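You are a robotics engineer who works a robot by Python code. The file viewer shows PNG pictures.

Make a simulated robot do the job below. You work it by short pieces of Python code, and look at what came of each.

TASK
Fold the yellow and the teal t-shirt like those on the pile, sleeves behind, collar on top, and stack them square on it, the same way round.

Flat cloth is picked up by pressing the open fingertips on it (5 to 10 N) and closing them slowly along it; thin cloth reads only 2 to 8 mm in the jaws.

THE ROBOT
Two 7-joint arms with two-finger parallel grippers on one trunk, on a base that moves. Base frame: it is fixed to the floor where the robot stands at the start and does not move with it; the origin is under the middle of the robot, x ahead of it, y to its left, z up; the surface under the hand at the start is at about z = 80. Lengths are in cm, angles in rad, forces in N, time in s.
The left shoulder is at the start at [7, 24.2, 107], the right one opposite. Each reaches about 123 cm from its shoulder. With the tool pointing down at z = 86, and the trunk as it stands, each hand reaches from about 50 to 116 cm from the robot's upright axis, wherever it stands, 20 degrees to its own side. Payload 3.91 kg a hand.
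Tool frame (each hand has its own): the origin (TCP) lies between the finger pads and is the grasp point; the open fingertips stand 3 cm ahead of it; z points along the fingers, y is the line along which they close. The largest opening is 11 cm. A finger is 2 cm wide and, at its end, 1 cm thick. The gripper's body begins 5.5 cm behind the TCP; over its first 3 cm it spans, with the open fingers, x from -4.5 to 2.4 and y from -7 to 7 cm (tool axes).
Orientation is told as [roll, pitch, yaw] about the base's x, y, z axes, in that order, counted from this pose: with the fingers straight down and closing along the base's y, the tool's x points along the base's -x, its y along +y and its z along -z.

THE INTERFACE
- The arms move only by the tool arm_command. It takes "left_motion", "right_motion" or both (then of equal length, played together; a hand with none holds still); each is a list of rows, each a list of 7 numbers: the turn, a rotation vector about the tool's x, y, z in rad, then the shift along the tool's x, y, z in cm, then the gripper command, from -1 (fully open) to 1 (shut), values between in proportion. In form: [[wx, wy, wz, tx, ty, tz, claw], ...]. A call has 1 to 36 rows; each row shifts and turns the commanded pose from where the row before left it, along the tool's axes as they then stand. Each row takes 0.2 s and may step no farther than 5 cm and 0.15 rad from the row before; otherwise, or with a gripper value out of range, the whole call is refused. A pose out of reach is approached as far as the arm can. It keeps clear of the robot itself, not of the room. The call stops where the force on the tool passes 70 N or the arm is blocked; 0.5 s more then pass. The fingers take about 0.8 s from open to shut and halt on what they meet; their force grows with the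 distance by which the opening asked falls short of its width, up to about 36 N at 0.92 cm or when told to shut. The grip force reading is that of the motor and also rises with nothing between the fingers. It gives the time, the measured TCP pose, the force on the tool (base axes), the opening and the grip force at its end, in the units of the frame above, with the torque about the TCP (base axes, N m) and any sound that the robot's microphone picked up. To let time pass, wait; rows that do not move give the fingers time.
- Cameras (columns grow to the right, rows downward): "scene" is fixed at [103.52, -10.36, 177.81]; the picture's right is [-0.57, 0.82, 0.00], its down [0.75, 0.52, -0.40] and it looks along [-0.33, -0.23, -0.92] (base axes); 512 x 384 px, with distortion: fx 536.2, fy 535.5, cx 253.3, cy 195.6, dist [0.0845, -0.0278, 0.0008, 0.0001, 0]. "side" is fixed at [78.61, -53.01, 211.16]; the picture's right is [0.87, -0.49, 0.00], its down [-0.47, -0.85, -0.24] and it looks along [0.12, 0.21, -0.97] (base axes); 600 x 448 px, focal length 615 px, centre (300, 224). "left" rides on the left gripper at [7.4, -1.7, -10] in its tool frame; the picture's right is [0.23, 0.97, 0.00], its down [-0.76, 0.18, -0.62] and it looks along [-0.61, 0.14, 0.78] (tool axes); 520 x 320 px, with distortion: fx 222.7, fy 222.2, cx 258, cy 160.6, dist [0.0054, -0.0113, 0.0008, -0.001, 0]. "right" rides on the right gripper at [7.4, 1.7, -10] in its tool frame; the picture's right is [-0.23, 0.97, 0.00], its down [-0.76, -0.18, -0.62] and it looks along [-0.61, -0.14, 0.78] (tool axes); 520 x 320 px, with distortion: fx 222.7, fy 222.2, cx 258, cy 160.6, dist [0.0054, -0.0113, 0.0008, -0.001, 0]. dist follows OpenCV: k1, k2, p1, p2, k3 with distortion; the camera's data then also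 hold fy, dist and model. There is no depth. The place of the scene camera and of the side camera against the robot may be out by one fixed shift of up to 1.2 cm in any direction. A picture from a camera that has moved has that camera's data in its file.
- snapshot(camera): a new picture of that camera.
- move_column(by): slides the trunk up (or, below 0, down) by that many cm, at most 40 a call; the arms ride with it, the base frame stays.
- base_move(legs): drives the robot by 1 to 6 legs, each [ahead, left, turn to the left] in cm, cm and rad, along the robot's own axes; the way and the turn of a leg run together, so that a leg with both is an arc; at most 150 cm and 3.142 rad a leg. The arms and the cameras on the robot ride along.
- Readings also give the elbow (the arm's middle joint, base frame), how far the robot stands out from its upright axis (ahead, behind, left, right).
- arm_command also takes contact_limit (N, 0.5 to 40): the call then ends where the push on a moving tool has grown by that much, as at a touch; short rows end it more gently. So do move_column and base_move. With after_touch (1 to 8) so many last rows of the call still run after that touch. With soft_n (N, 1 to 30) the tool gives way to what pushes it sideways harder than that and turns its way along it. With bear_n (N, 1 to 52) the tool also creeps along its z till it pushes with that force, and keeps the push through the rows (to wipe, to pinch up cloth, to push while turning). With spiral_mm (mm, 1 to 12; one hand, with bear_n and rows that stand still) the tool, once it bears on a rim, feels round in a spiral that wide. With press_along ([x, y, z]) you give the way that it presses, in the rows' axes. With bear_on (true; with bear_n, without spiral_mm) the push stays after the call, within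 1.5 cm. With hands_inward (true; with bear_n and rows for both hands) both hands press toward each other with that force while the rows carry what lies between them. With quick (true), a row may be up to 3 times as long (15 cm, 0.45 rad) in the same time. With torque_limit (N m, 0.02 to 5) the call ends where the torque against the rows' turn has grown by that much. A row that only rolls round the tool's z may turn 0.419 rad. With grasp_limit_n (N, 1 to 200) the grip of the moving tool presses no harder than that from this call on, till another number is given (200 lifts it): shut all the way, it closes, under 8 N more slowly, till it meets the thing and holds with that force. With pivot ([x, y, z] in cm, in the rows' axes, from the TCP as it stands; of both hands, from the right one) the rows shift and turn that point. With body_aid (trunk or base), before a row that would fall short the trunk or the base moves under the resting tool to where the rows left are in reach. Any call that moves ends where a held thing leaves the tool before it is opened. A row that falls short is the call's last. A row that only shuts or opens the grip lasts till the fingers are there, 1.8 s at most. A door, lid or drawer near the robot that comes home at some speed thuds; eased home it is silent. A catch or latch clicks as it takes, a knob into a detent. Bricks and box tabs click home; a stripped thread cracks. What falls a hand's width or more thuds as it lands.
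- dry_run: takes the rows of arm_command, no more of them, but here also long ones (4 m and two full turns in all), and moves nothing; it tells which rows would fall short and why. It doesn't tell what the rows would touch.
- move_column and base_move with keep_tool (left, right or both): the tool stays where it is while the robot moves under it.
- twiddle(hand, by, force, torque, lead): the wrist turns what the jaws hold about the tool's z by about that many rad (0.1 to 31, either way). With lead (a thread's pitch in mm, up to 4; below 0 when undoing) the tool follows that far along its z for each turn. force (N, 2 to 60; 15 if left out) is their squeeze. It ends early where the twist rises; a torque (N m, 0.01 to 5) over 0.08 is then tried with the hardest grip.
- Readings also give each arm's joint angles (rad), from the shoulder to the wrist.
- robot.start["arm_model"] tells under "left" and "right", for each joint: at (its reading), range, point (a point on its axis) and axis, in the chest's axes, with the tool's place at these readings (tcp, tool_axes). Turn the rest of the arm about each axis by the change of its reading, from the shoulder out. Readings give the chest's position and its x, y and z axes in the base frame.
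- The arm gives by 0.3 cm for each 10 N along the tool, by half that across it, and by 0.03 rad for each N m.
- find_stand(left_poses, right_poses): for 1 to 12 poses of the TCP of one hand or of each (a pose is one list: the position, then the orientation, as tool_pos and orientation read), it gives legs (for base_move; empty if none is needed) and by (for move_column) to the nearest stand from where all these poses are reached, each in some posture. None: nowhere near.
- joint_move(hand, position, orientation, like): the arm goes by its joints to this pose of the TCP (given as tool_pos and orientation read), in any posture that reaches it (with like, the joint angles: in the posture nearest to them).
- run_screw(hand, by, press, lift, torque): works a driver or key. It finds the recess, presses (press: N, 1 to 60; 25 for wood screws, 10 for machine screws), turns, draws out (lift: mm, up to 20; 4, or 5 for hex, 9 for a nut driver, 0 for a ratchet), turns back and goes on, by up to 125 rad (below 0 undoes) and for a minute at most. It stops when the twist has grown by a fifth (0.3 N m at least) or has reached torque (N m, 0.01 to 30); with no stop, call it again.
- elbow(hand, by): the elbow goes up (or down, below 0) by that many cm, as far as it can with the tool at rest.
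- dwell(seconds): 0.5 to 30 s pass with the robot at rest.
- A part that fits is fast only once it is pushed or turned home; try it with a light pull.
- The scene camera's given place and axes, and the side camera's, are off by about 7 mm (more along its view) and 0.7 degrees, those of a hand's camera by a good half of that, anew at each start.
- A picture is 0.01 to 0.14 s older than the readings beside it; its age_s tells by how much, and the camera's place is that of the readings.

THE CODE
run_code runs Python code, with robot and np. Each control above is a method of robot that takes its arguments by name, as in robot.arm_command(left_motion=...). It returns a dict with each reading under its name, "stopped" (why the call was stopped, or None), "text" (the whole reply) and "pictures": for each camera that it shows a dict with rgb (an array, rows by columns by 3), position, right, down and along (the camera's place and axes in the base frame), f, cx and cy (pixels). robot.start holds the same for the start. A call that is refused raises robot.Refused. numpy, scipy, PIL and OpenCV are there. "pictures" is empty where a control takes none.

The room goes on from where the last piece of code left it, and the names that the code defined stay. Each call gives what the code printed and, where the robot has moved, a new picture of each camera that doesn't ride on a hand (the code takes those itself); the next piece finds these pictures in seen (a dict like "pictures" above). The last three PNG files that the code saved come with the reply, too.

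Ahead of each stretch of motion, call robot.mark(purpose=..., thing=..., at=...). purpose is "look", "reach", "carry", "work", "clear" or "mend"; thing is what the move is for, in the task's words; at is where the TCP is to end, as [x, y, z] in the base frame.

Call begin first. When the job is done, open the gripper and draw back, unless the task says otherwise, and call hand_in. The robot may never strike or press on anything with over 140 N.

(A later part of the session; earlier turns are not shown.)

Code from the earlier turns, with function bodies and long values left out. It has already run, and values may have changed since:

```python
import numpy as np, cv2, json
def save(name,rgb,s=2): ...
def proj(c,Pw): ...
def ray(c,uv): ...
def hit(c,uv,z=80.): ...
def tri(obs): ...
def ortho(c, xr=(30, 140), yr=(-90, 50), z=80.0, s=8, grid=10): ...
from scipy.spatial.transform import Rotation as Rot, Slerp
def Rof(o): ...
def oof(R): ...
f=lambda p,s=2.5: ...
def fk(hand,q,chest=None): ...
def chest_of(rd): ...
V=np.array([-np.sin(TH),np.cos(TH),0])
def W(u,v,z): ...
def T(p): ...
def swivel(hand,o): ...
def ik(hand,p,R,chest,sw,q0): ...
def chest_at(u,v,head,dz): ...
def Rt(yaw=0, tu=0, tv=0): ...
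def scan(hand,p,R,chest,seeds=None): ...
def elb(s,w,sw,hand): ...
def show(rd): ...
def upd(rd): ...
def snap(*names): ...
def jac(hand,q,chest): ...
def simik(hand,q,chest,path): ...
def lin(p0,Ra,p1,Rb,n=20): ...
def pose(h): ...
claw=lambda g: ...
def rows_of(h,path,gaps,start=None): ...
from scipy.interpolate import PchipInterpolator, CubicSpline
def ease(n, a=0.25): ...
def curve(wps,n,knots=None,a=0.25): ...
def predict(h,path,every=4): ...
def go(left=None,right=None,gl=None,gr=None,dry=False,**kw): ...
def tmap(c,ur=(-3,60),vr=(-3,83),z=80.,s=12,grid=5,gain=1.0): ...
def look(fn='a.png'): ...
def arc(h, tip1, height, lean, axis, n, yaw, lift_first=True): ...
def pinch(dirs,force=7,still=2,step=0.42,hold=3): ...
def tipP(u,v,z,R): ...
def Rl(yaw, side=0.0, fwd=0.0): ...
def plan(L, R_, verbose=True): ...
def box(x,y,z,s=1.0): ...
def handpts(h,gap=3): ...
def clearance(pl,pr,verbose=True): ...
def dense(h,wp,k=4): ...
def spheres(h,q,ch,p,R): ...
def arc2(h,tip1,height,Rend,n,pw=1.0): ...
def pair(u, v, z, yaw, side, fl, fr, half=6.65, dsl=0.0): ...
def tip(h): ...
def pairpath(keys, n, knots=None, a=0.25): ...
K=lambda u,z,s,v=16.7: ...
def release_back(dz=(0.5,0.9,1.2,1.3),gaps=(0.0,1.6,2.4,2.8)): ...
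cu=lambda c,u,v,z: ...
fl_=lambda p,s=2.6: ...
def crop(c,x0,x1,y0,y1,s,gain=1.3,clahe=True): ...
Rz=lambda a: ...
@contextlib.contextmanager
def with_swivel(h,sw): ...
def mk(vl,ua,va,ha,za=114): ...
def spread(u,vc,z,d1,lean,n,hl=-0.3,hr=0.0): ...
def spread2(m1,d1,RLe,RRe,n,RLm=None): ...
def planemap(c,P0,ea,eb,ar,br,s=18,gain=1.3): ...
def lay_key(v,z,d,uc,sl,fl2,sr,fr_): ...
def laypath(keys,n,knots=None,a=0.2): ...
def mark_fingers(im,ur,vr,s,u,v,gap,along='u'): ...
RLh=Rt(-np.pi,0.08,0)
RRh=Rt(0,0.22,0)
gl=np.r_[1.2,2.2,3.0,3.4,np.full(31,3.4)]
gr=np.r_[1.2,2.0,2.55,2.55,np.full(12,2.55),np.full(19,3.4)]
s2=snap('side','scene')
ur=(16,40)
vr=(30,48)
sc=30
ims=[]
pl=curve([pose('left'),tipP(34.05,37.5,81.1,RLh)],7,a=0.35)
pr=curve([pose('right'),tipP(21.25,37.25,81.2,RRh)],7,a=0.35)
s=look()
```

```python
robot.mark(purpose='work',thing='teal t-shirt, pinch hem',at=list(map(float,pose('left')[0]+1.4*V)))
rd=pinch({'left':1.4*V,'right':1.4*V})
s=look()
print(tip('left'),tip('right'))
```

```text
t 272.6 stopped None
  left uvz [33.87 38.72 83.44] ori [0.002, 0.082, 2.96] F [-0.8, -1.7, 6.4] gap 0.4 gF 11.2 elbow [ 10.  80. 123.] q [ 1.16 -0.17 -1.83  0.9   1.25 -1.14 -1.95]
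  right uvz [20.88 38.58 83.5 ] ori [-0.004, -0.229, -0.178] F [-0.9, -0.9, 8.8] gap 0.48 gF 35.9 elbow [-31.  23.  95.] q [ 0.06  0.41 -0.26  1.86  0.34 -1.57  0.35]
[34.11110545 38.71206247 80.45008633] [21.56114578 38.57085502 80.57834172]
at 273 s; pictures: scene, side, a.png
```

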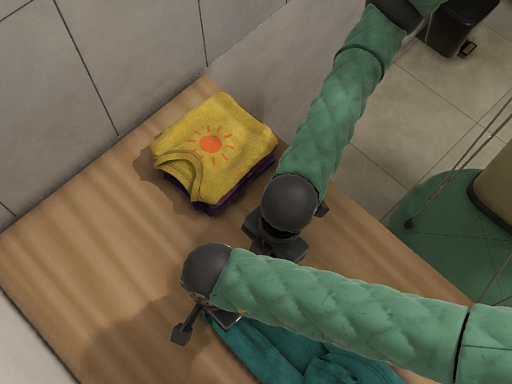

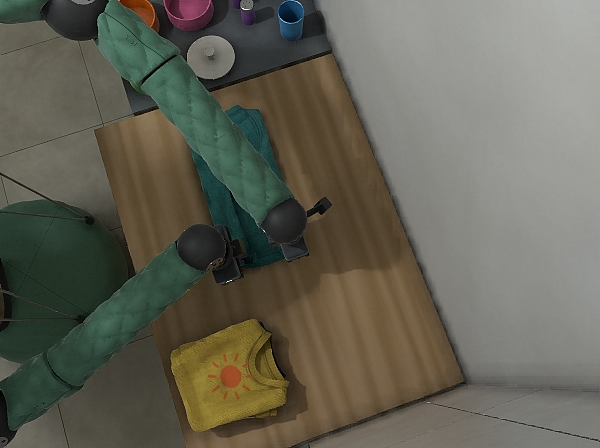

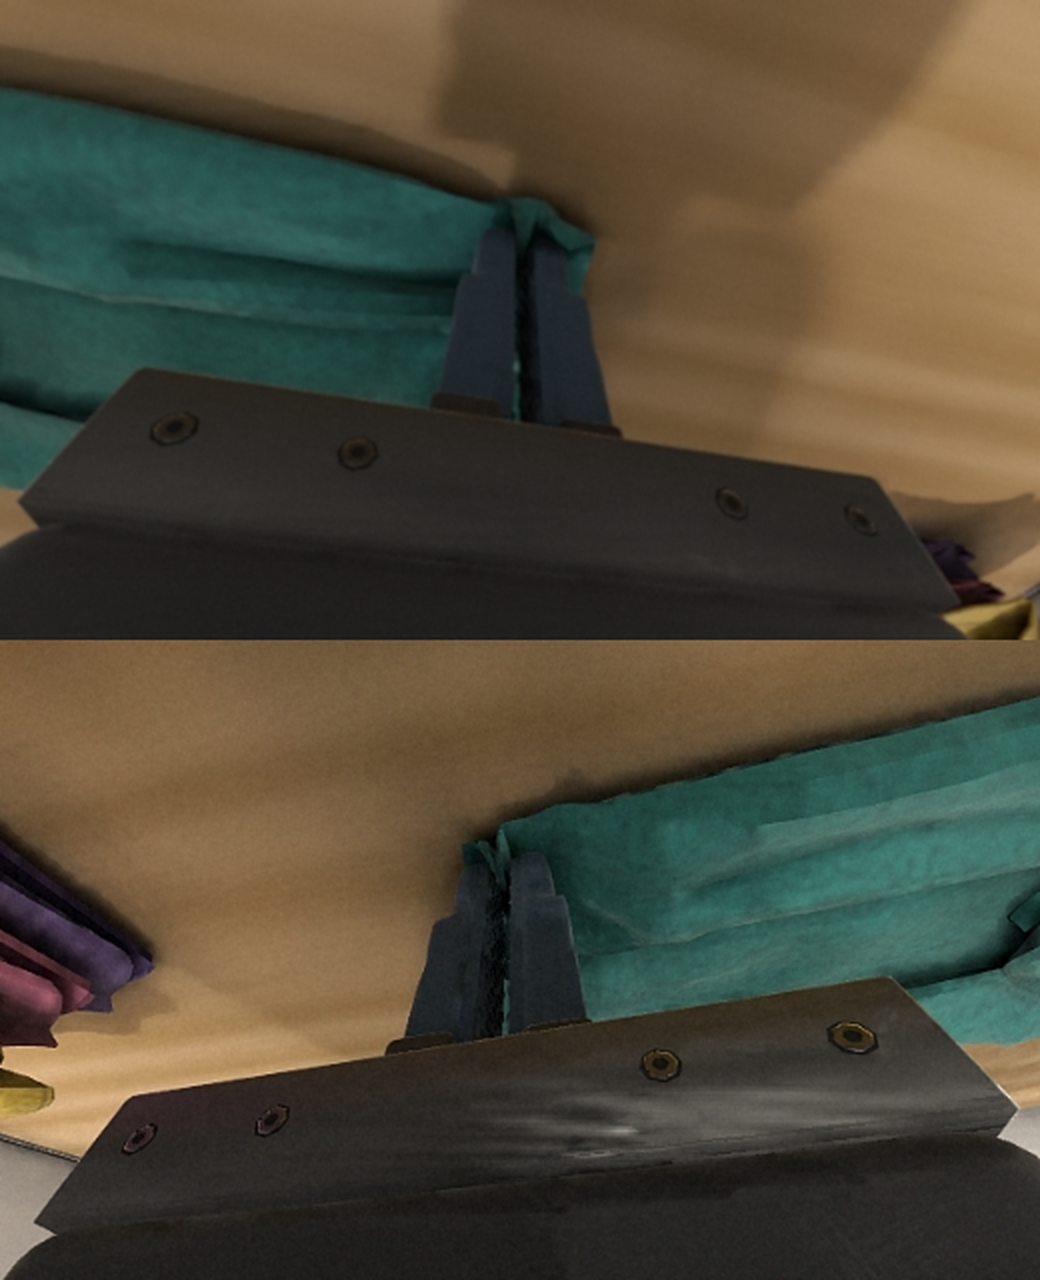

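```python
sd=s2['side']
save('b.png',tmap(sd,ur=(-2,40),vr=(70,104),z=89,s=18,grid=2,gain=1.3),1)
for tuR,ln in((0.3,0.55),(0.42,0.55),(0.42,0.45)):
    pl=arc2('left',(34.0,67.4,82.9),9.5,Rt(-np.pi,0.08,-ln),22)
    pr=arc2('right',(21.45,67.3,82.9),9.5,Rt(0,tuR,-ln),22)
    print(tuR,ln); predict('left',pl); predict('right',pr); clearance(pl,pr)
```

```text
0.3 0.55
left elbow end [  4. 116. 121.] min v 79.5 min z 121.3 q end [ 1.06  0.53 -1.63  1.45  1.48 -0.73 -2.33] margin [1.73 0.24 0.75 0.87 1.38 0.86 0.67] err 0.0
right elbow end [-18.  41.  94.] min v 22.5 min z 94.4 q end [ 0.33  0.09 -0.84  1.63 -0.33 -1.96  0.68] margin [1.22 0.49 1.72 0.54 2.53 0.01 2.32] err 0.0
clear: arms 4.8 (row 0), right wall 17.6 (row 0), back wall 14.4, above table 5.5
0.42 0.55
left elbow end [  4. 116. 121.] min v 79.5 min z 121.3 q end [ 1.06  0.53 -1.63  1.45  1.48 -0.73 -2.33] margin [1.73 0.24 0.75 0.87 1.38 0.86 0.67] err 0.0
right elbow end [-20.  40.  94.] min v 22.5 min z 93.8 q end [ 0.3   0.1  -0.86  1.66 -0.41 -1.88  0.71] margin [1.22 0.51 1.7  0.52 2.45 0.08 2.3 ] err 0.0
clear: arms 4.8 (row 0), right wall 17.6 (row 0), back wall 14.4, above table 5.0
0.42 0.45
left elbow end [  6. 115. 123.] min v 79.5 min z 122.7 q end [ 1.1   0.51 -1.68  1.46  1.4  -0.79 -2.22] margin [1.72 0.24 0.75 0.87 1.46 0.86 0.78] err 0.0
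right elbow end [-21.  40.  93.] min v 22.5 min z 93.4 q end [ 0.27  0.11 -0.82  1.7  -0.36 -1.82  0.7 ] margin [1.22 0.52 1.75 0.51 2.51 0.12 2.3 ] err 0.0
clear: arms 4.8 (row 0), right wall 17.6 (row 0), back wall 14.4, above table 5.9
at 273 s; pictures: b.png
```

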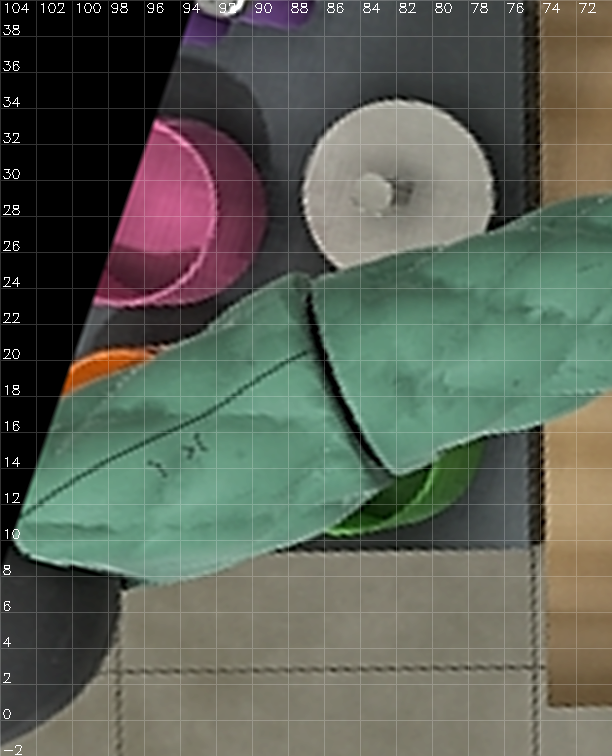

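```python
pl=arc2('left',(34.0,67.4,82.9),9.5,Rt(-np.pi,0.08,-0.5),22)
pr=arc2('right',(21.45,67.3,82.9),9.5,Rt(0,0.38,-0.5),22)
ok=go(pl,pr,0,0,dry=True)
if ok:
    robot.mark(purpose='work',thing='teal t-shirt, fold hem up to the shoulders',at=list(map(float,pl[-1][0])))
    rd=go(pl,pr,0,0)
    s=look()
    s2=snap('side','scene')
    save('d.png',np.vstack([tmap(s2['side'],ur=(12,42),vr=(44,80),z=81,s=24,grid=2,gain=1.4),tmap(s2['scene'],ur=(12,42),vr=(44,80),z=81,s=24,grid=2,gain=1.1)]),1)
    print(tip('left'),tip('right'))
```

```text
left rows 22 max step 2.23 0.026
left elbow end [  5. 115. 122.] min v 79.5 min z 122.0 q end [ 1.08  0.52 -1.65  1.46  1.44 -0.75 -2.27] margin [1.72 0.24 0.75 0.87 1.42 0.86 0.73] err 0.0
right rows 22 max step 2.22 0.027
right elbow end [-20.  40.  94.] min v 22.5 min z 93.8 q end [ 0.29  0.1  -0.84  1.67 -0.35 -1.88  0.7 ] margin [1.22 0.51 1.73 0.52 2.51 0.07 2.31] err 0.0
every row is in reach
t 278.0 stopped None
  left uvz [33.92 69.07 85.28] ori [0.503, 0.077, 2.983] F [-1.0, -0.6, -1.6] gap 0.37 gF 10.1 elbow [  5. 116. 122.] q [ 1.08  0.52 -1.66  1.46  1.42 -0.75 -2.26]
  right uvz [20.26 68.82 85.04] ori [-0.524, -0.354, -0.073] F [-0.7, 0.2, 0.3] gap 0.46 gF 36.3 elbow [-20.  41.  94.] q [ 0.28  0.11 -0.83  1.68 -0.36 -1.87  0.68]
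[34.15575892 67.62755137 82.65936709] [21.31232074 67.42211112 82.60358583]
at 278 s; pictures: scene, side, a.png, d.png
```

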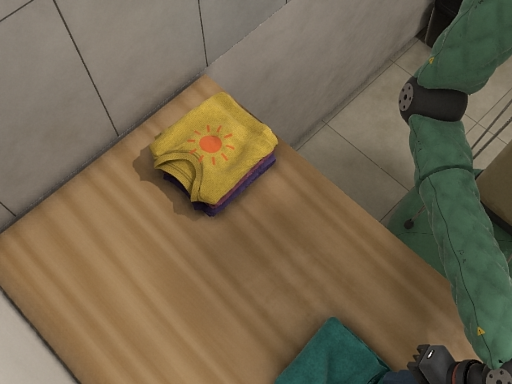

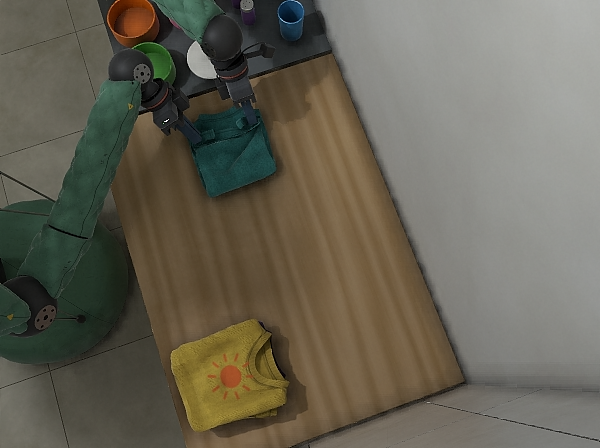

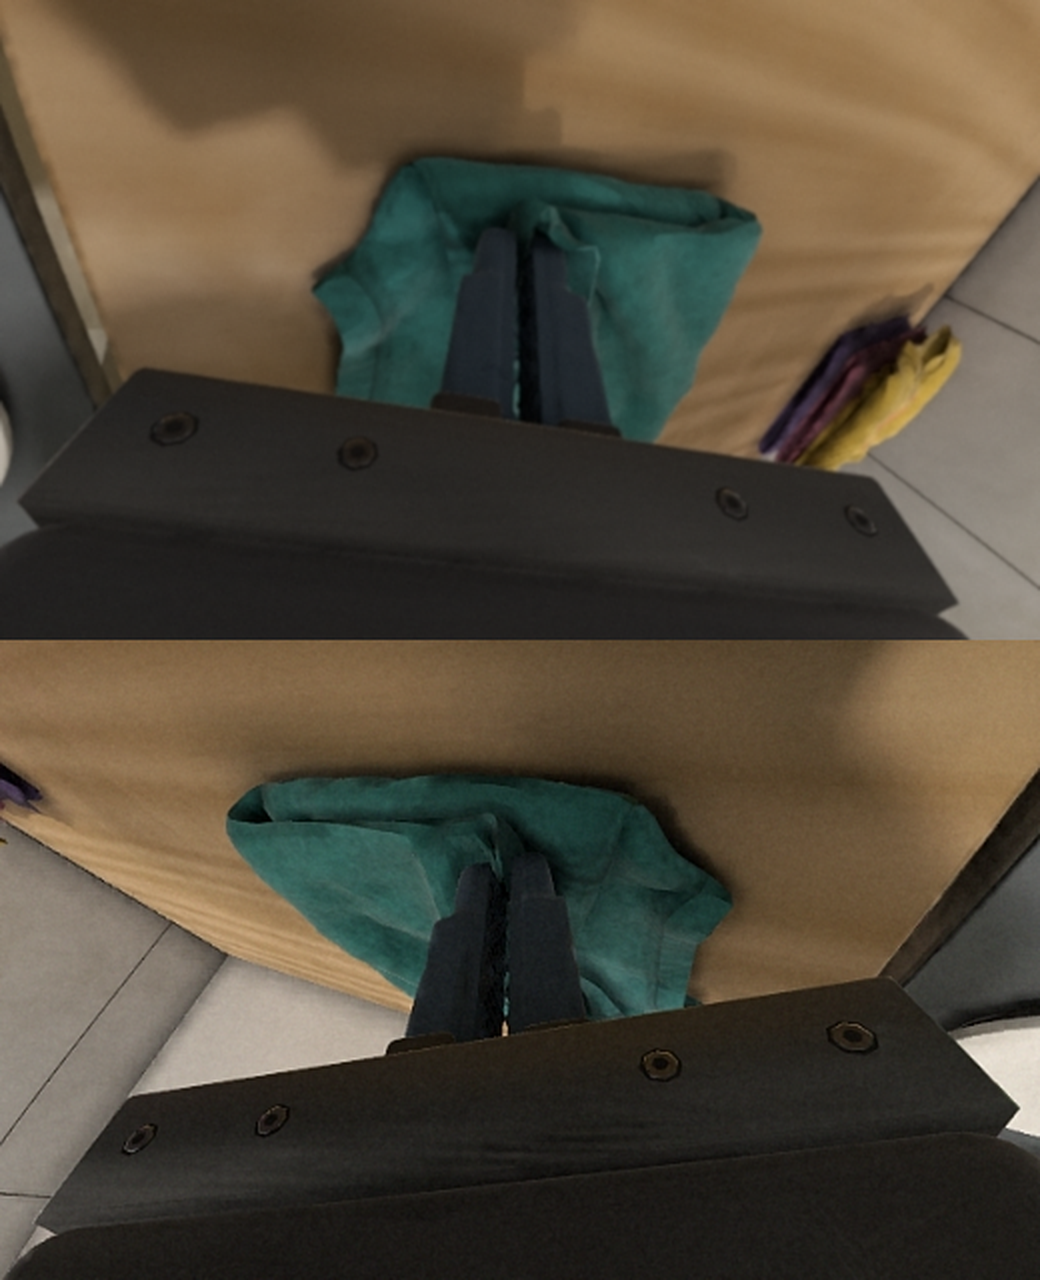

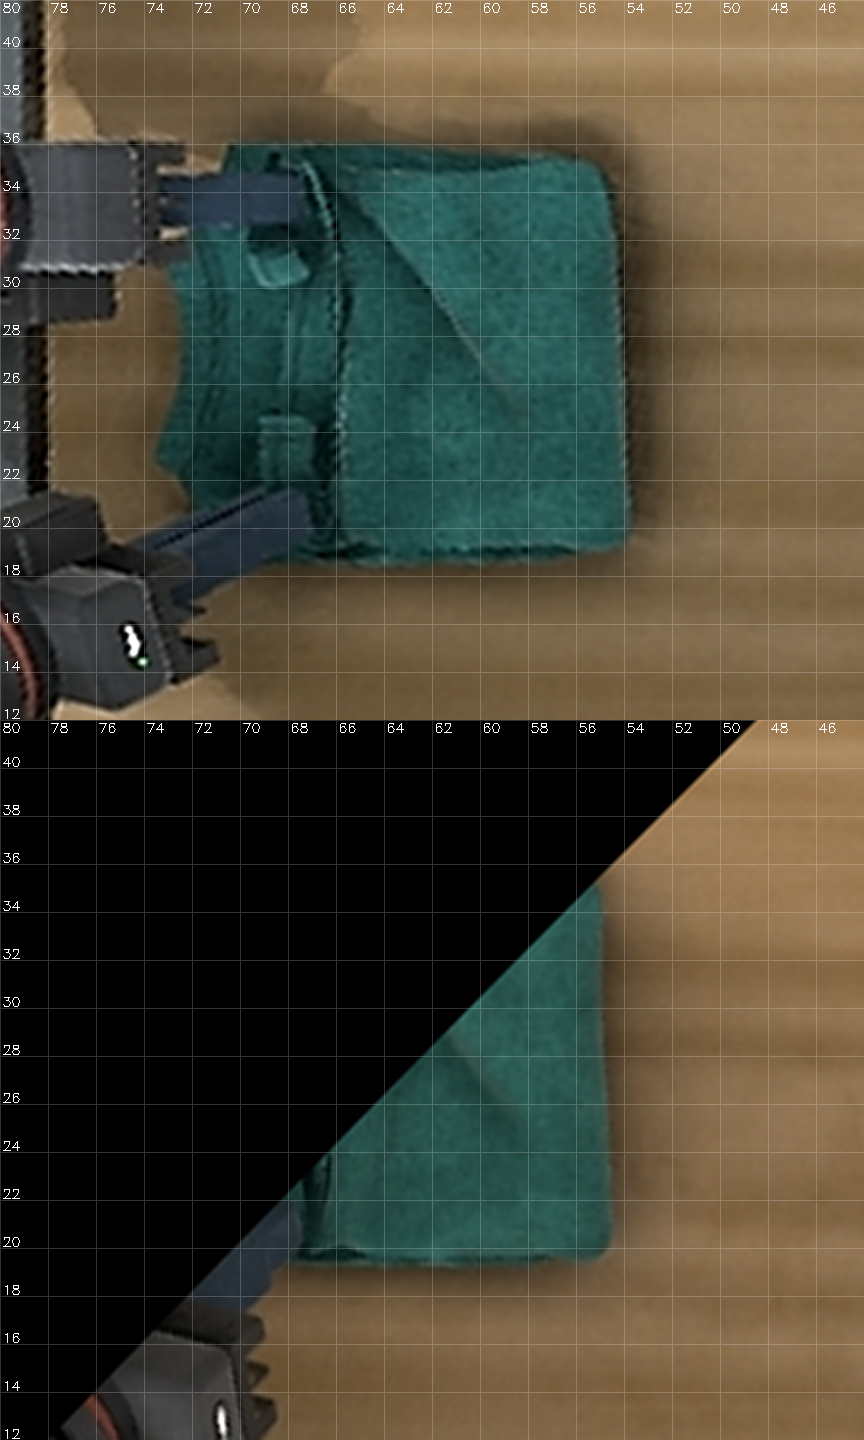

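```python
tl=tip('left'); tr=tip('right'); P=-np.pi
def rel(t,yaw,tu,tuE,uE,vE):
    a=[tipP(t[0],t[1]-0.1,82.8,Rt(yaw,tu,-0.47)),tipP(t[0],t[1]-0.15,83.0,Rt(yaw,tu,-0.39)),tipP(t[0],t[1]-0.15,83.0,Rt(yaw,tu,-0.29)),tipP(t[0],t[1],82.9,Rt(yaw,tu,-0.19))]
    w=[a[-1],tipP(t[0],69,82.7,Rt(yaw,tu,-0.08)),tipP(t[0],72.2,82.6,Rt(yaw,tu,-0.03)),tipP(t[0],73,85.2,Rt(yaw,tu,0)),tipP(t[0],68,87.5,Rt(yaw,tu,0)),tipP(uE,58.5,87.4,Rt(yaw,tuE,0)),tipP(uE,vE,86.2,Rt(yaw,tuE,0))]
    return a+curve(w,24,knots=[0,2.2,6,9,13,19,22.5],a=0.14)
pl=rel(tl,P,0.08,0.03,33.7,55.5); pr=rel(tr,0,0.37,0.22,21.3,54.8)
g=np.r_[1.3,2.2,2.8,3.0,np.full(14,3.0),np.full(10,4.2)]
ok=go(pl,pr,g,g,dry=True); c=clearance(pl,pr)
for h,pth in(('left',pl),('right',pr)):
    pts=np.vstack([T(handpts(h,3)@R.T+p) for p,R in pth]); m=pts[:,1]>79.5
    print(h,'max v',pts[:,1].max().round(1),'min z beyond 79.5',pts[m,2].min().round(1) if m.any() else None)
```

```text
left rows 28 max step 1.83 0.1
left elbow end [ 13.  98. 127.] min v 98.0 min z 122.1 q end [ 1.24  0.17 -1.8   1.31  1.29 -1.22 -1.91] margin [1.69 0.57 0.73 1.01 1.45 0.78 0.77] err 0.0
right rows 28 max step 1.8 0.099
right elbow end [-26.  31.  94.] min v 31.1 min z 92.4 q end [ 0.16  0.26 -0.44  1.92  0.22 -1.75  0.51] margin [1.31 0.48 1.76 0.59 2.52 0.14 2.32] err 0.0
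every row is in reach
clear: arms 5.1 (row 23), right wall 26.3 (row 27), back wall 14.2, above table 5.9
left max v 80.6 min z beyond 79.5 91.2
right max v 80.5 min z beyond 79.5 90.1
at 278 s; pictures: scene, side
```

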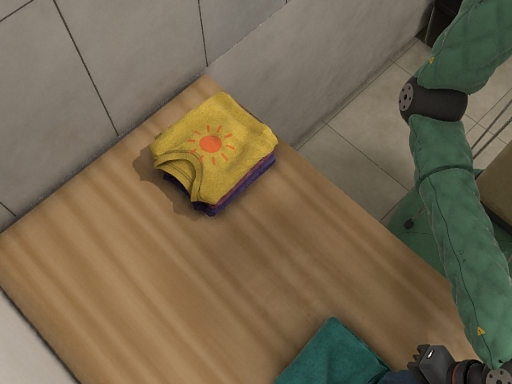

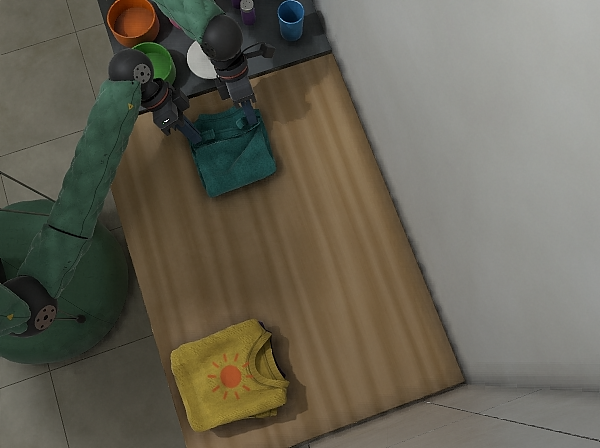

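```python
robot.mark(purpose='reach',thing='teal t-shirt, folded edge',at=list(map(float,pl[-1][0])))
rd=go(pl,pr,g,g)
s=look()
s2=snap('side','scene')
ur=(14,40); vr=(48,78); sc=20
ims=[]
for h in('left','right'):
    A=tmap(s[h],ur=ur,vr=vr,z=81.3,s=sc,grid=2,gain=1.3)
    mark_fingers(A,ur,vr,sc,33.7,55.5,4.2,'v'); mark_fingers(A,ur,vr,sc,21.3,54.8,4.2,'v'); ims.append(A)
save('d.png',np.vstack([np.hstack(ims),np.hstack([tmap(s2['side'],ur=ur,vr=vr,z=81.3,s=sc,grid=2,gain=1.4),tmap(s2['scene'],ur=ur,vr=vr,z=81.3,s=sc,grid=2,gain=1.1)])]),1)
print(tip('left'),tip('right'))
```

```text
t 284.8 stopped None
  left uvz [33.58 55.39 89.19] ori [-0.003, 0.032, 2.958] F [-0.3, -0.3, 0.1] gap 4.18 gF 0.1 elbow [ 13.  98. 127.] q [ 1.24  0.18 -1.79  1.32  1.26 -1.22 -1.91]
  right uvz [20.57 54.75 89.18] ori [0.002, -0.222, -0.185] F [-0.4, 0.2, 0.2] gap 4.16 gF 0.1 elbow [-26.  31.  94.] q [ 0.16  0.26 -0.44  1.93  0.21 -1.74  0.52]
[33.67274778 55.3947175  86.19154936] [21.2315239  54.75002212 86.25362874]
at 285 s; pictures: scene, side, a.png, d.png
```

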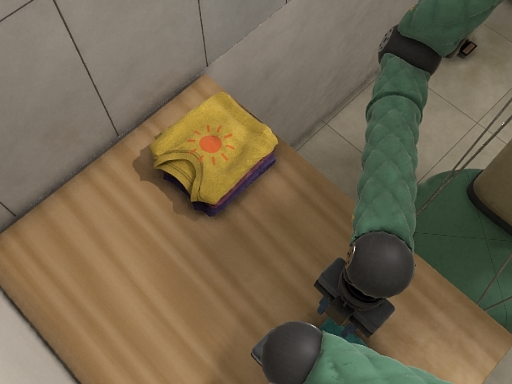

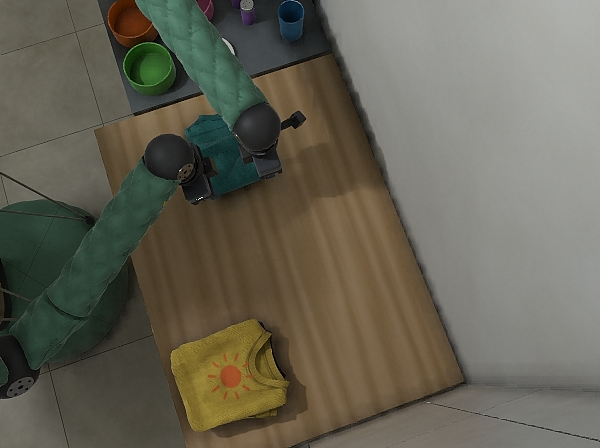

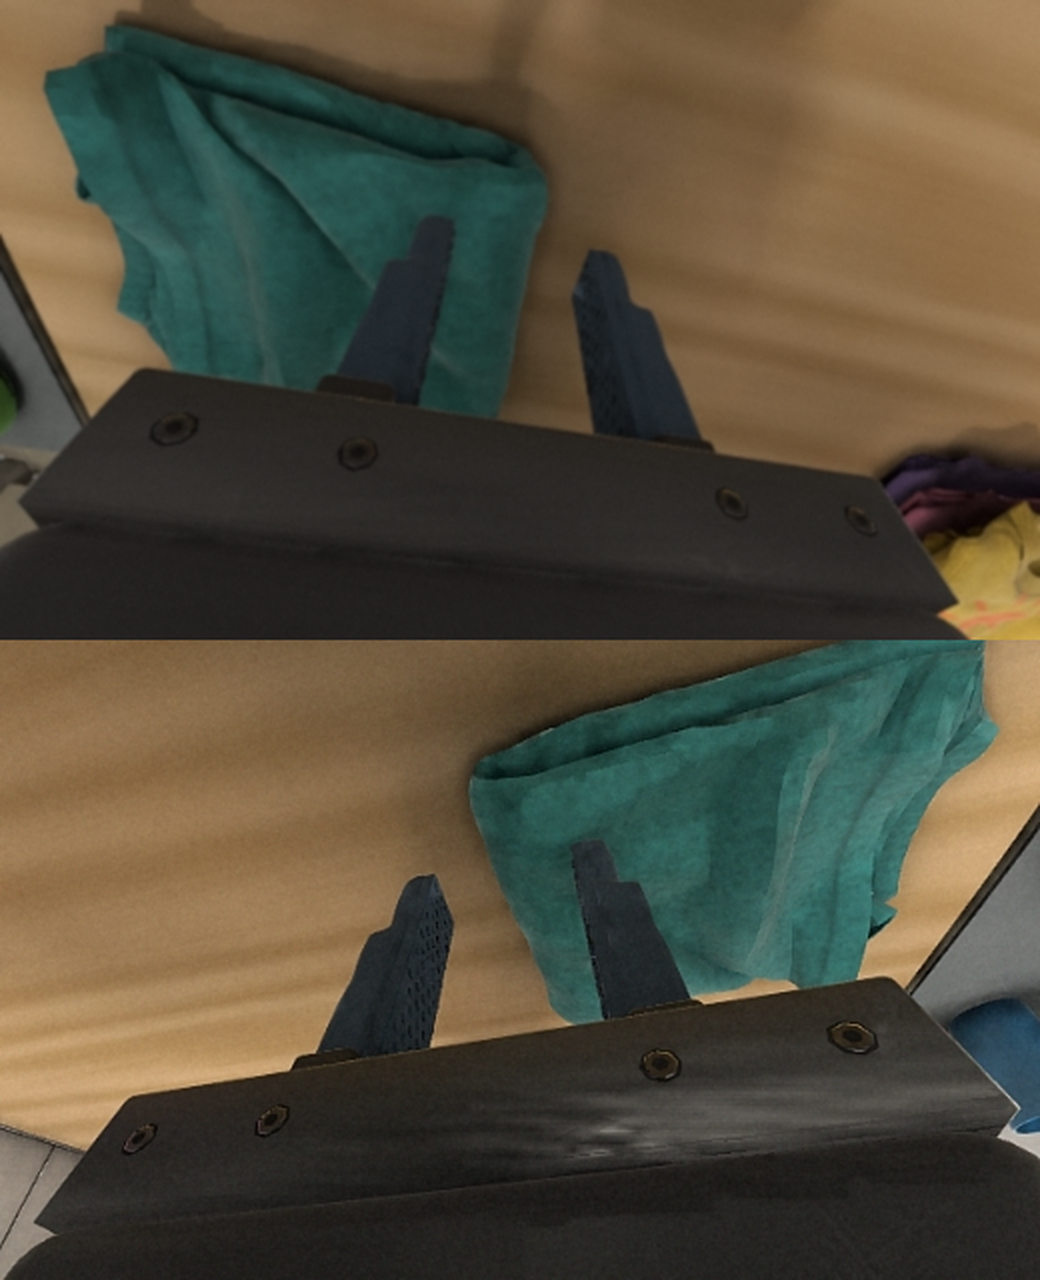

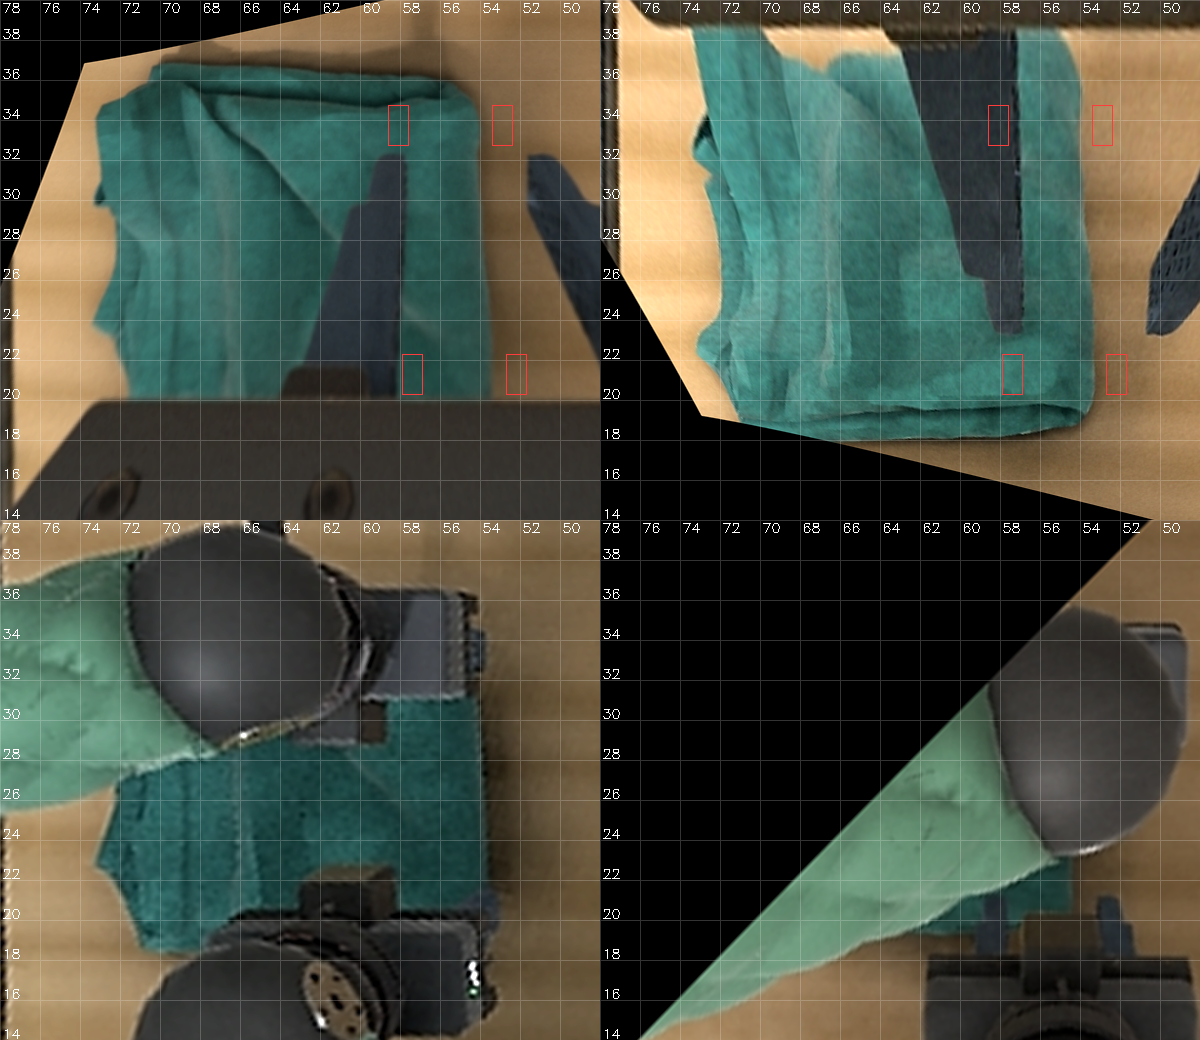

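```python
RLf=Rt(P,0.03,0); RRf=Rt(0,0.2,0)
pl=curve([pose('left'),tipP(33.55,54.85,81.6,RLf)],8,a=0.35)
pr=curve([pose('right'),tipP(21.0,54.15,81.7,RRf)],8,a=0.35)
robot.mark(purpose='reach',thing='teal t-shirt, folded edge',at=list(map(float,pl[-1][0])))
rd=go(pl,pr,4.2,4.2)
s=look()
```

```text
t 286.8 stopped None
  left uvz [33.43 54.89 84.65] ori [-0.003, 0.032, 2.958] F [-0.2, -0.1, 1.0] gap 4.18 gF 0.0 elbow [ 12.  96. 124.] q [ 1.19  0.14 -1.81  1.24  1.24 -1.18 -1.93]
  right uvz [20.39 54.18 84.65] ori [-0.002, -0.201, -0.175] F [0.0, 0.3, 0.5] gap 4.16 gF 0.2 elbow [-27.  30.  94.] q [ 0.14  0.28 -0.46  1.86  0.22 -1.67  0.51]
at 287 s; pictures: scene, side, a.png
```

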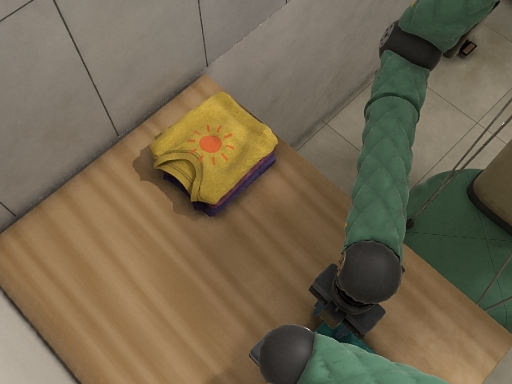

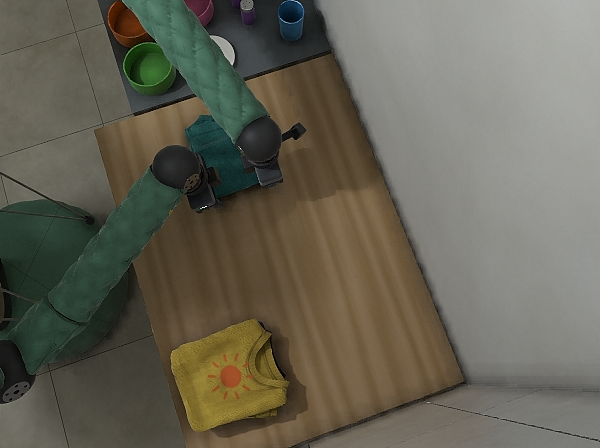

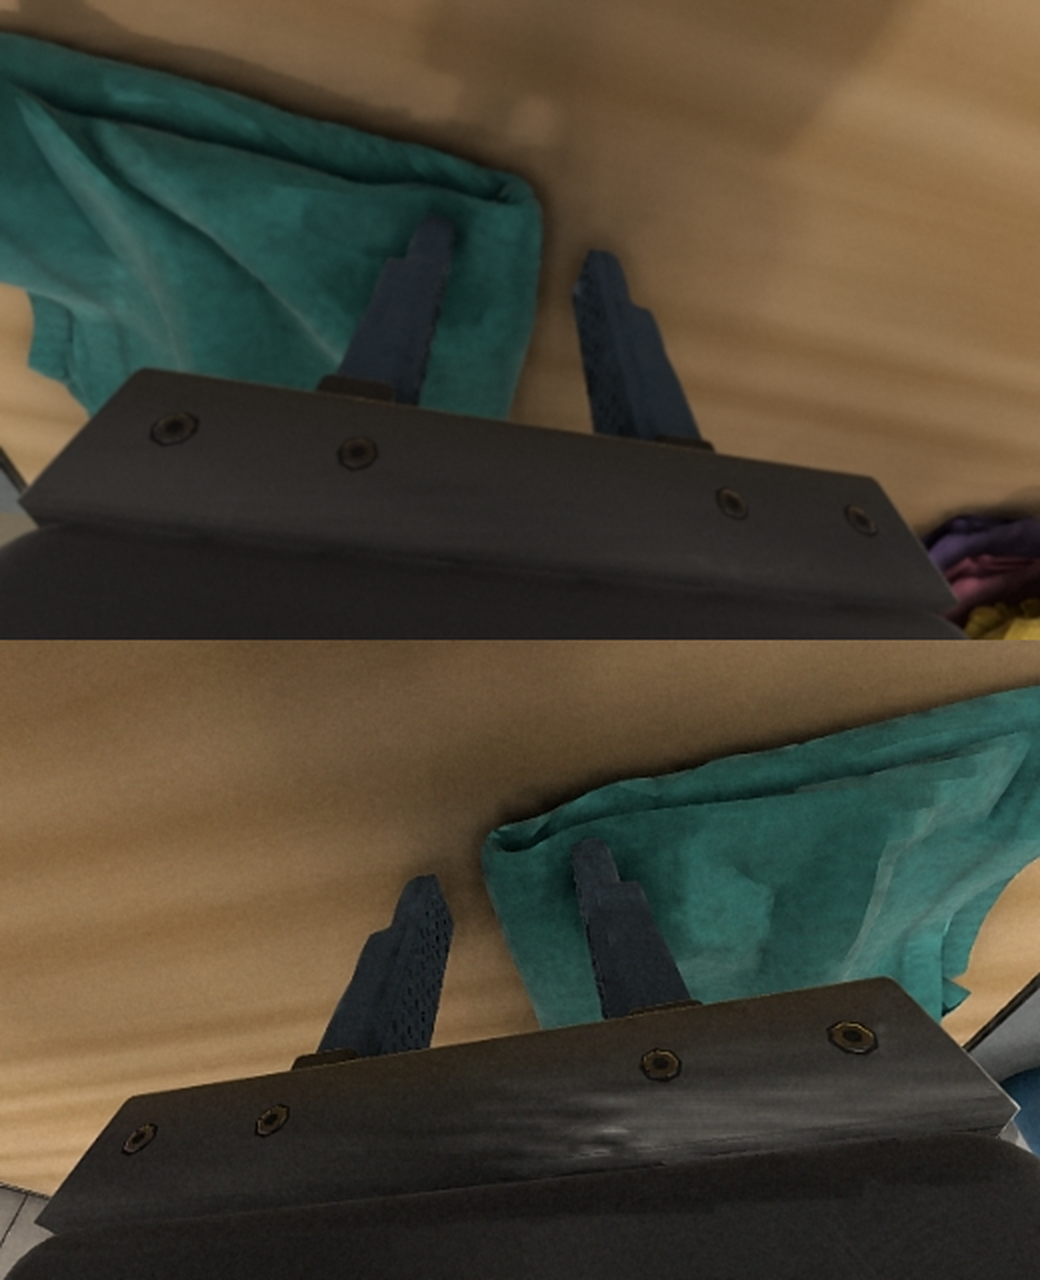

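```python
robot.mark(purpose='reach',thing='teal t-shirt, pinch the folded edge',at=list(map(float,pose('left')[0]+1.6*V)))
rd=pinch({'left':1.6*V,'right':1.6*V})
s=look()
print(tip('left'),tip('right'))
```

```text
t 295.2 stopped None
  left uvz [33.48 56.47 83.95] ori [-0.002, 0.032, 2.96] F [-0.7, -1.8, 7.8] gap 0.44 gF 36.1 elbow [ 12.  98. 124.] q [ 1.18  0.17 -1.8   1.25  1.23 -1.17 -1.94]
  right uvz [20.67 55.73 83.8 ] ori [0.005, -0.202, -0.176] F [0.2, -1.6, 6.7] gap 0.68 gF 9.6 elbow [-27.  32.  93.] q [ 0.14  0.26 -0.47  1.83  0.2  -1.65  0.52]
[33.57775817 56.47236367 80.95154187] [21.2683351  55.74772171 80.8610349 ]
at 295 s; pictures: scene, side, a.png
```

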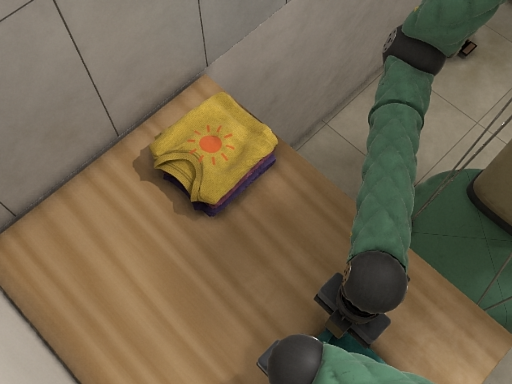

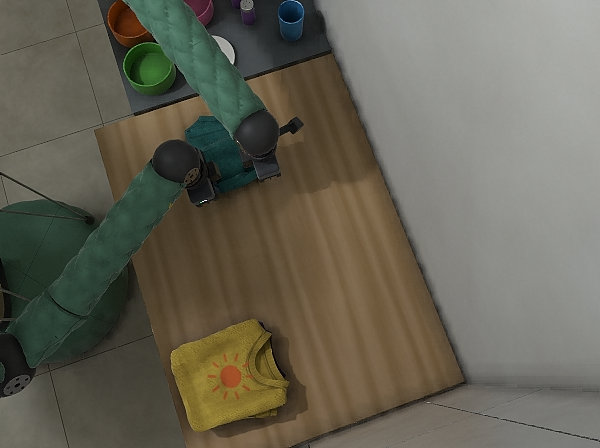

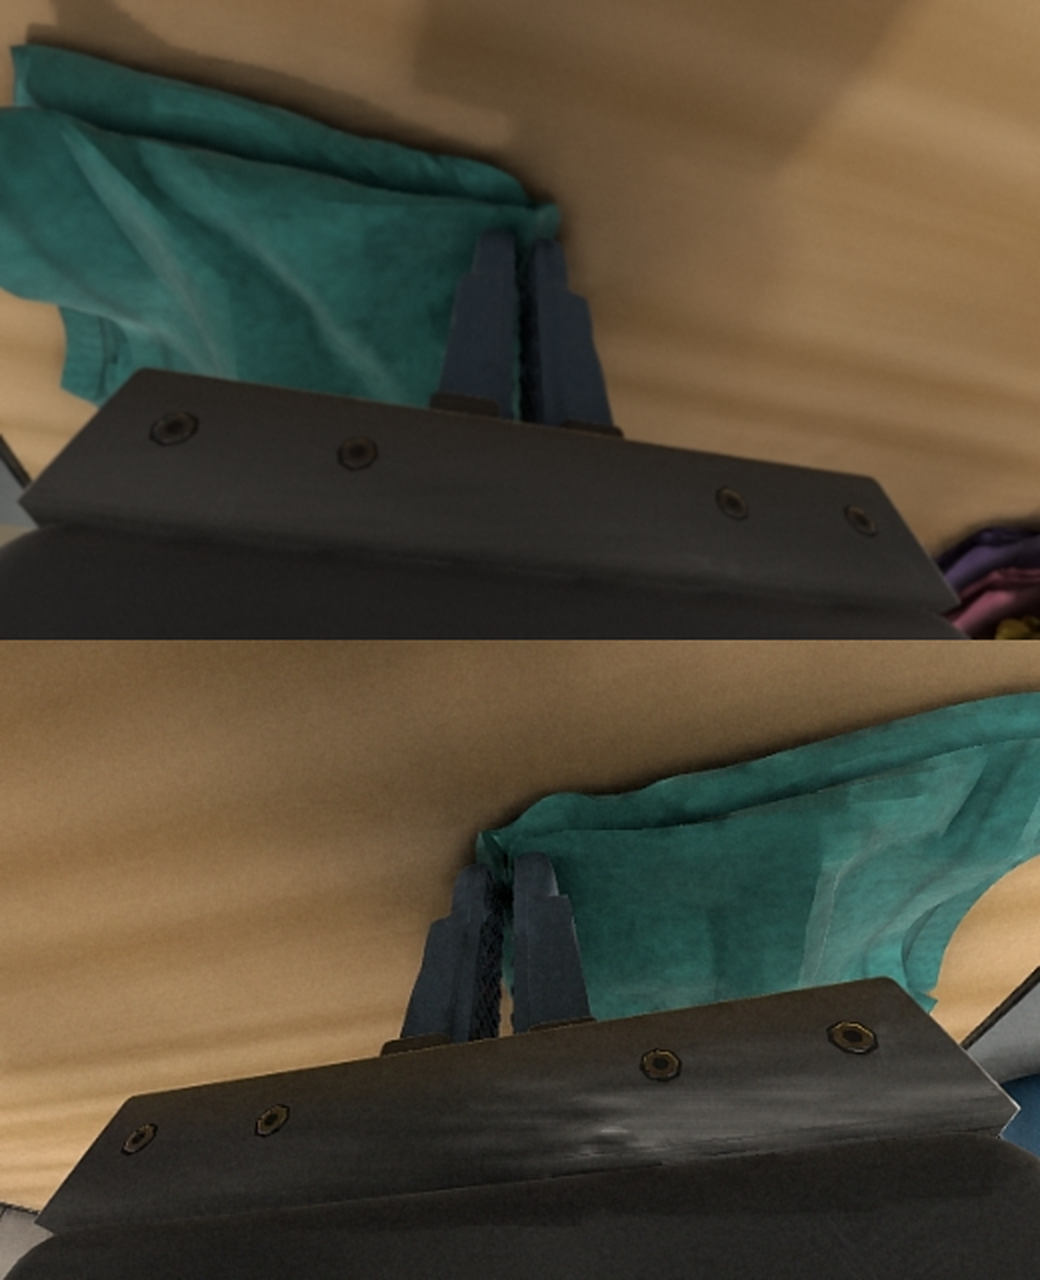

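```python
HT=6.16
def duo(u,v,z,a,tuL,tvL,tuR,tvR,ph,half=HT,sk=0.36):
    # a: turn since the pick-up; ph: direction of the cloth toward the collar (0 as it lay, pi/2 hanging, pi flipped)
    d=np.array([np.cos(a),np.sin(a),0]); n=np.array([-np.sin(a),np.cos(a),0])
    o=d*half+sk*(n*np.cos(ph)-np.array([0,0,1])*np.sin(ph)); c=np.array([u,v,z])
    return tipP(*(c+o),Rt(P+a,tuL,tvL)),tipP(*(c-o),Rt(a,tuR,tvR))
def duopath(keys,n,knots,a=0.2):
    Kk=np.array(keys,float); kn=np.array(knots,float)/knots[-1]
    f_=PchipInterpolator(kn,Kk); ss=np.clip(ease(n,a),0,1); raw=[duo(*f_(x)) for x in ss]; k0=duo(*Kk[0]); out=[]
    for i,h in enumerate(('left','right')):
        p,R=pose(h); dp=p-k0[i][0]; dr=Rot.from_matrix(R@k0[i][1].T).as_rotvec(); o=[]
        for x,w in zip(ss,raw):
            k=max(0,1-x/kn[1]); o.append((w[i][0]+k*dp,Rot.from_rotvec(k*dr).as_matrix()@w[i][1]))
        out.append(o)
    return out
AE=np.pi/2+0.02; hp=np.pi/2
keys=[(27.42,56.1,80.9,0,.03,0,.2,0,0),(27.4,57.2,87,0,.08,.08,.28,.08,0.6),(27.2,60.3,95,.03,.2,.12,.42,.12,1.2),(26.6,60.5,102,.25,.34,.03,.54,.1,hp),(25.8,54,106.5,.85,.48,-.18,.6,-.05,hp),(25.1,42,108,1.42,.55,-.36,.6,-.2,hp),(24.6,26,108,AE,.55,-.4,.58,-.25,hp),(24.3,16.6,106.5,AE,.55,-.4,.55,-.25,hp)]
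kn=[0,6,14,22,33,46,60,69]
pl,pr=duopath(keys,36,kn,a=0.15)
o=predict('right',pr); predict('left',pl); c=clearance(pl,pr)
for i in range(0,36,2): print(i,T(pr[i][0]).round(0),o[i][0].round(2),o[i][1].round(),c[i].round(1))
```

```text
right elbow end [-30.  -9. 133.] min v -9.1 min z 93.2 q end [ 0.32  1.36 -0.58  2.05  0.72 -1.16 -0.84] margin [1.3  0.64 1.88 0.24 2.15 0.26 2.16] err 0.0
left elbow end [  8.  81. 119.] min v 80.5 min z 118.7 q end [ 1.05 -0.15 -1.44  1.48  0.49 -1.3   0.04] margin [1.57 0.26 0.74 0.59 1.62 0.67 1.05] err 0.0
clear: arms 4.0 (row 29), right wall -13.9 (row 35), back wall 14.3, above table 6.8
0 [21. 56. 84.] [ 0.15  0.26 -0.47  1.84  0.21 -1.67  0.51] [-26.  31.  93.] [ 4.8 26.6 14.3  6.9]
2 [21. 56. 87.] [ 0.14  0.26 -0.45  1.89  0.23 -1.67  0.52] [-27.  31.  93.] [ 4.9 26.5 14.5  6.9]
4 [20. 57. 91.] [ 0.15  0.25 -0.44  1.96  0.24 -1.68  0.53] [-27.  32.  93.] [ 5.  26.7 15.   6.8]
6 [20. 59. 95.] [ 0.16  0.24 -0.45  2.04  0.21 -1.69  0.54] [-26.  32.  93.] [ 4.9 27.5 15.9  6.8]
8 [20. 60. 99.] [ 0.17  0.24 -0.47  2.11  0.19 -1.7   0.54] [-25.  32.  93.] [ 4.9 27.4 17.   7. ]
10 [ 19.  59. 103.] [ 0.21  0.29 -0.5   2.18  0.18 -1.72  0.47] [-24.  30.  94.] [ 4.9 25.2 18.7  8. ]
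12 [ 19.  58. 106.] [ 0.25  0.35 -0.54  2.22  0.2  -1.73  0.36] [-22.  27.  96.] [ 4.9 21.9 20.5  9.5]
14 [ 19.  54. 108.] [ 0.31  0.47 -0.58  2.26  0.24 -1.74  0.19] [-19.  21.  99.] [ 4.5 16.1 23.2 12.7]
16 [ 20.  50. 109.] [ 0.37  0.6  -0.61  2.27  0.3  -1.74 -0.01] [-18.  15. 103.] [ 4.2 10.1 25.4 16.7]
18 [ 21.  46. 110.] [ 0.42  0.7  -0.64  2.27  0.35 -1.72 -0.2 ] [-17.  10. 107.] [ 4.4  5.4 26.6 20.7]
20 [ 22.  42. 111.] [ 0.46  0.81 -0.67  2.25  0.4  -1.69 -0.39] [-18.   6. 111.] [ 4.4  1.1 28.1 24.9]
22 [ 22.  37. 111.] [ 0.48  0.91 -0.68  2.24  0.44 -1.63 -0.54] [-19.   2. 115.] [ 4.4 -2.5 29.3 28.6]
24 [ 23.  33. 111.] [ 0.46  1.   -0.67  2.22  0.48 -1.56 -0.63] [-21.  -1. 118.] [ 4.3 -5.5 30.  29.8]
26 [ 23.  28. 111.] [ 0.44  1.09 -0.65  2.19  0.53 -1.48 -0.71] [-23.  -4. 122.] [ 4.1 -8.3 30.6 29.8]
28 [ 23.  23. 111.] [ 0.41  1.18 -0.62  2.16  0.59 -1.39 -0.77] [-26.  -6. 125.] [  4.  -10.6  31.   29.8]
30 [ 23.  18. 111.] [ 0.37  1.26 -0.6   2.13  0.64 -1.3  -0.8 ] [-28.  -8. 129.] [  4.  -12.3  31.2  29.7]
32 [ 23.  14. 110.] [ 0.34  1.33 -0.59  2.08  0.69 -1.21 -0.82] [-30.  -9. 132.] [  4.1 -13.4  31.3  28.9]
34 [ 23.  11. 109.] [ 0.32  1.36 -0.58  2.05  0.71 -1.16 -0.84] [-30.  -9. 133.] [  4.1 -13.9  31.3  28.4]
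at 295 s; pictures: none, as the robot has not moved
```

```python
keys=[(27.42,56.1,80.9,0,.03,0,.2,0,0),(27.4,57.3,87,0,.08,.08,.28,.08,0.6),(27.2,61,95,.03,.2,.1,.42,.1,1.2),(26.8,63.5,101,.25,.32,.03,.54,.08,hp),(26.2,63.5,104.5,.85,.46,-.16,.6,0.0,hp),(25.6,61,106,AE,.55,-.3,.62,-.12,hp)]
kn=[0,6,14,21,30,41]
pl,pr=duopath(keys,32,kn,a=0.18)
o=predict('right',pr); predict('left',pl); c=clearance(pl,pr)
for i in list(range(0,32,3))+[31]: print(i,T(pr[i][0]).round(0),o[i][0].round(2),o[i][1].round(),c[i].round(1))
```

```text
right elbow end [ -8.  14. 110.] min v 14.0 min z 93.2 q end [ 0.65  0.63 -0.95  2.16  0.32 -1.74 -0.56] margin [1.3  0.63 1.62 0.31 2.54 0.26 2.44] err 0.0
left elbow end [  2. 122. 123.] min v 97.4 min z 123.2 q end [ 1.05  0.65 -1.41  2.09  0.63 -1.24 -0.09] margin [1.58 0.57 0.75 0.42 1.62 0.69 1.05] err 0.0
clear: arms 4.4 (row 31), right wall 9.2 (row 31), back wall 14.3, above table 6.8
0 [21. 56. 84.] [ 0.15  0.26 -0.47  1.83  0.21 -1.66  0.51] [-26.  31.  93.] [ 4.8 26.6 14.3  6.9]
3 [21. 56. 87.] [ 0.14  0.26 -0.45  1.89  0.23 -1.67  0.52] [-27.  31.  93.] [ 4.9 26.6 14.6  6.8]
6 [20. 57. 91.] [ 0.15  0.25 -0.44  1.97  0.23 -1.69  0.53] [-26.  32.  93.] [ 5.  26.9 15.1  6.8]
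9 [20. 59. 96.] [ 0.16  0.23 -0.47  2.05  0.19 -1.7   0.55] [-26.  33.  93.] [ 4.9 27.7 16.1  6.8]
12 [ 20.  61. 100.] [ 0.19  0.23 -0.51  2.11  0.14 -1.72  0.54] [-24.  33.  94.] [ 5.  28.  17.3  7.1]
15 [ 19.  62. 104.] [ 0.24  0.28 -0.57  2.17  0.13 -1.73  0.45] [-22.  31.  95.] [ 5.  25.9 19.   8.3]
18 [ 19.  61. 106.] [ 0.31  0.36 -0.64  2.2   0.16 -1.74  0.28] [-19.  26.  97.] [ 4.8 21.6 21.6 10.6]
21 [ 20.  59. 107.] [ 0.41  0.46 -0.72  2.21  0.21 -1.75  0.05] [-15.  22. 100.] [ 4.5 17.  24.8 14.1]
24 [ 21.  58. 108.] [ 0.5   0.53 -0.81  2.2   0.25 -1.75 -0.17] [-12.  18. 104.] [ 4.7 13.6 26.4 17.7]
27 [ 23.  56. 109.] [ 0.59  0.6  -0.89  2.18  0.3  -1.74 -0.4 ] [-10.  16. 108.] [ 4.6 10.7 28.6 21.4]
30 [ 24.  55. 109.] [ 0.65  0.63 -0.95  2.16  0.32 -1.74 -0.55] [ -8.  14. 110.] [ 4.5  9.3 30.1 23.7]
31 [ 24.  55. 109.] [ 0.65  0.63 -0.95  2.16  0.32 -1.74 -0.56] [ -8.  14. 110.] [ 4.4  9.2 30.3 23.8]
at 295 s; pictures: none, as the robot has not moved
```

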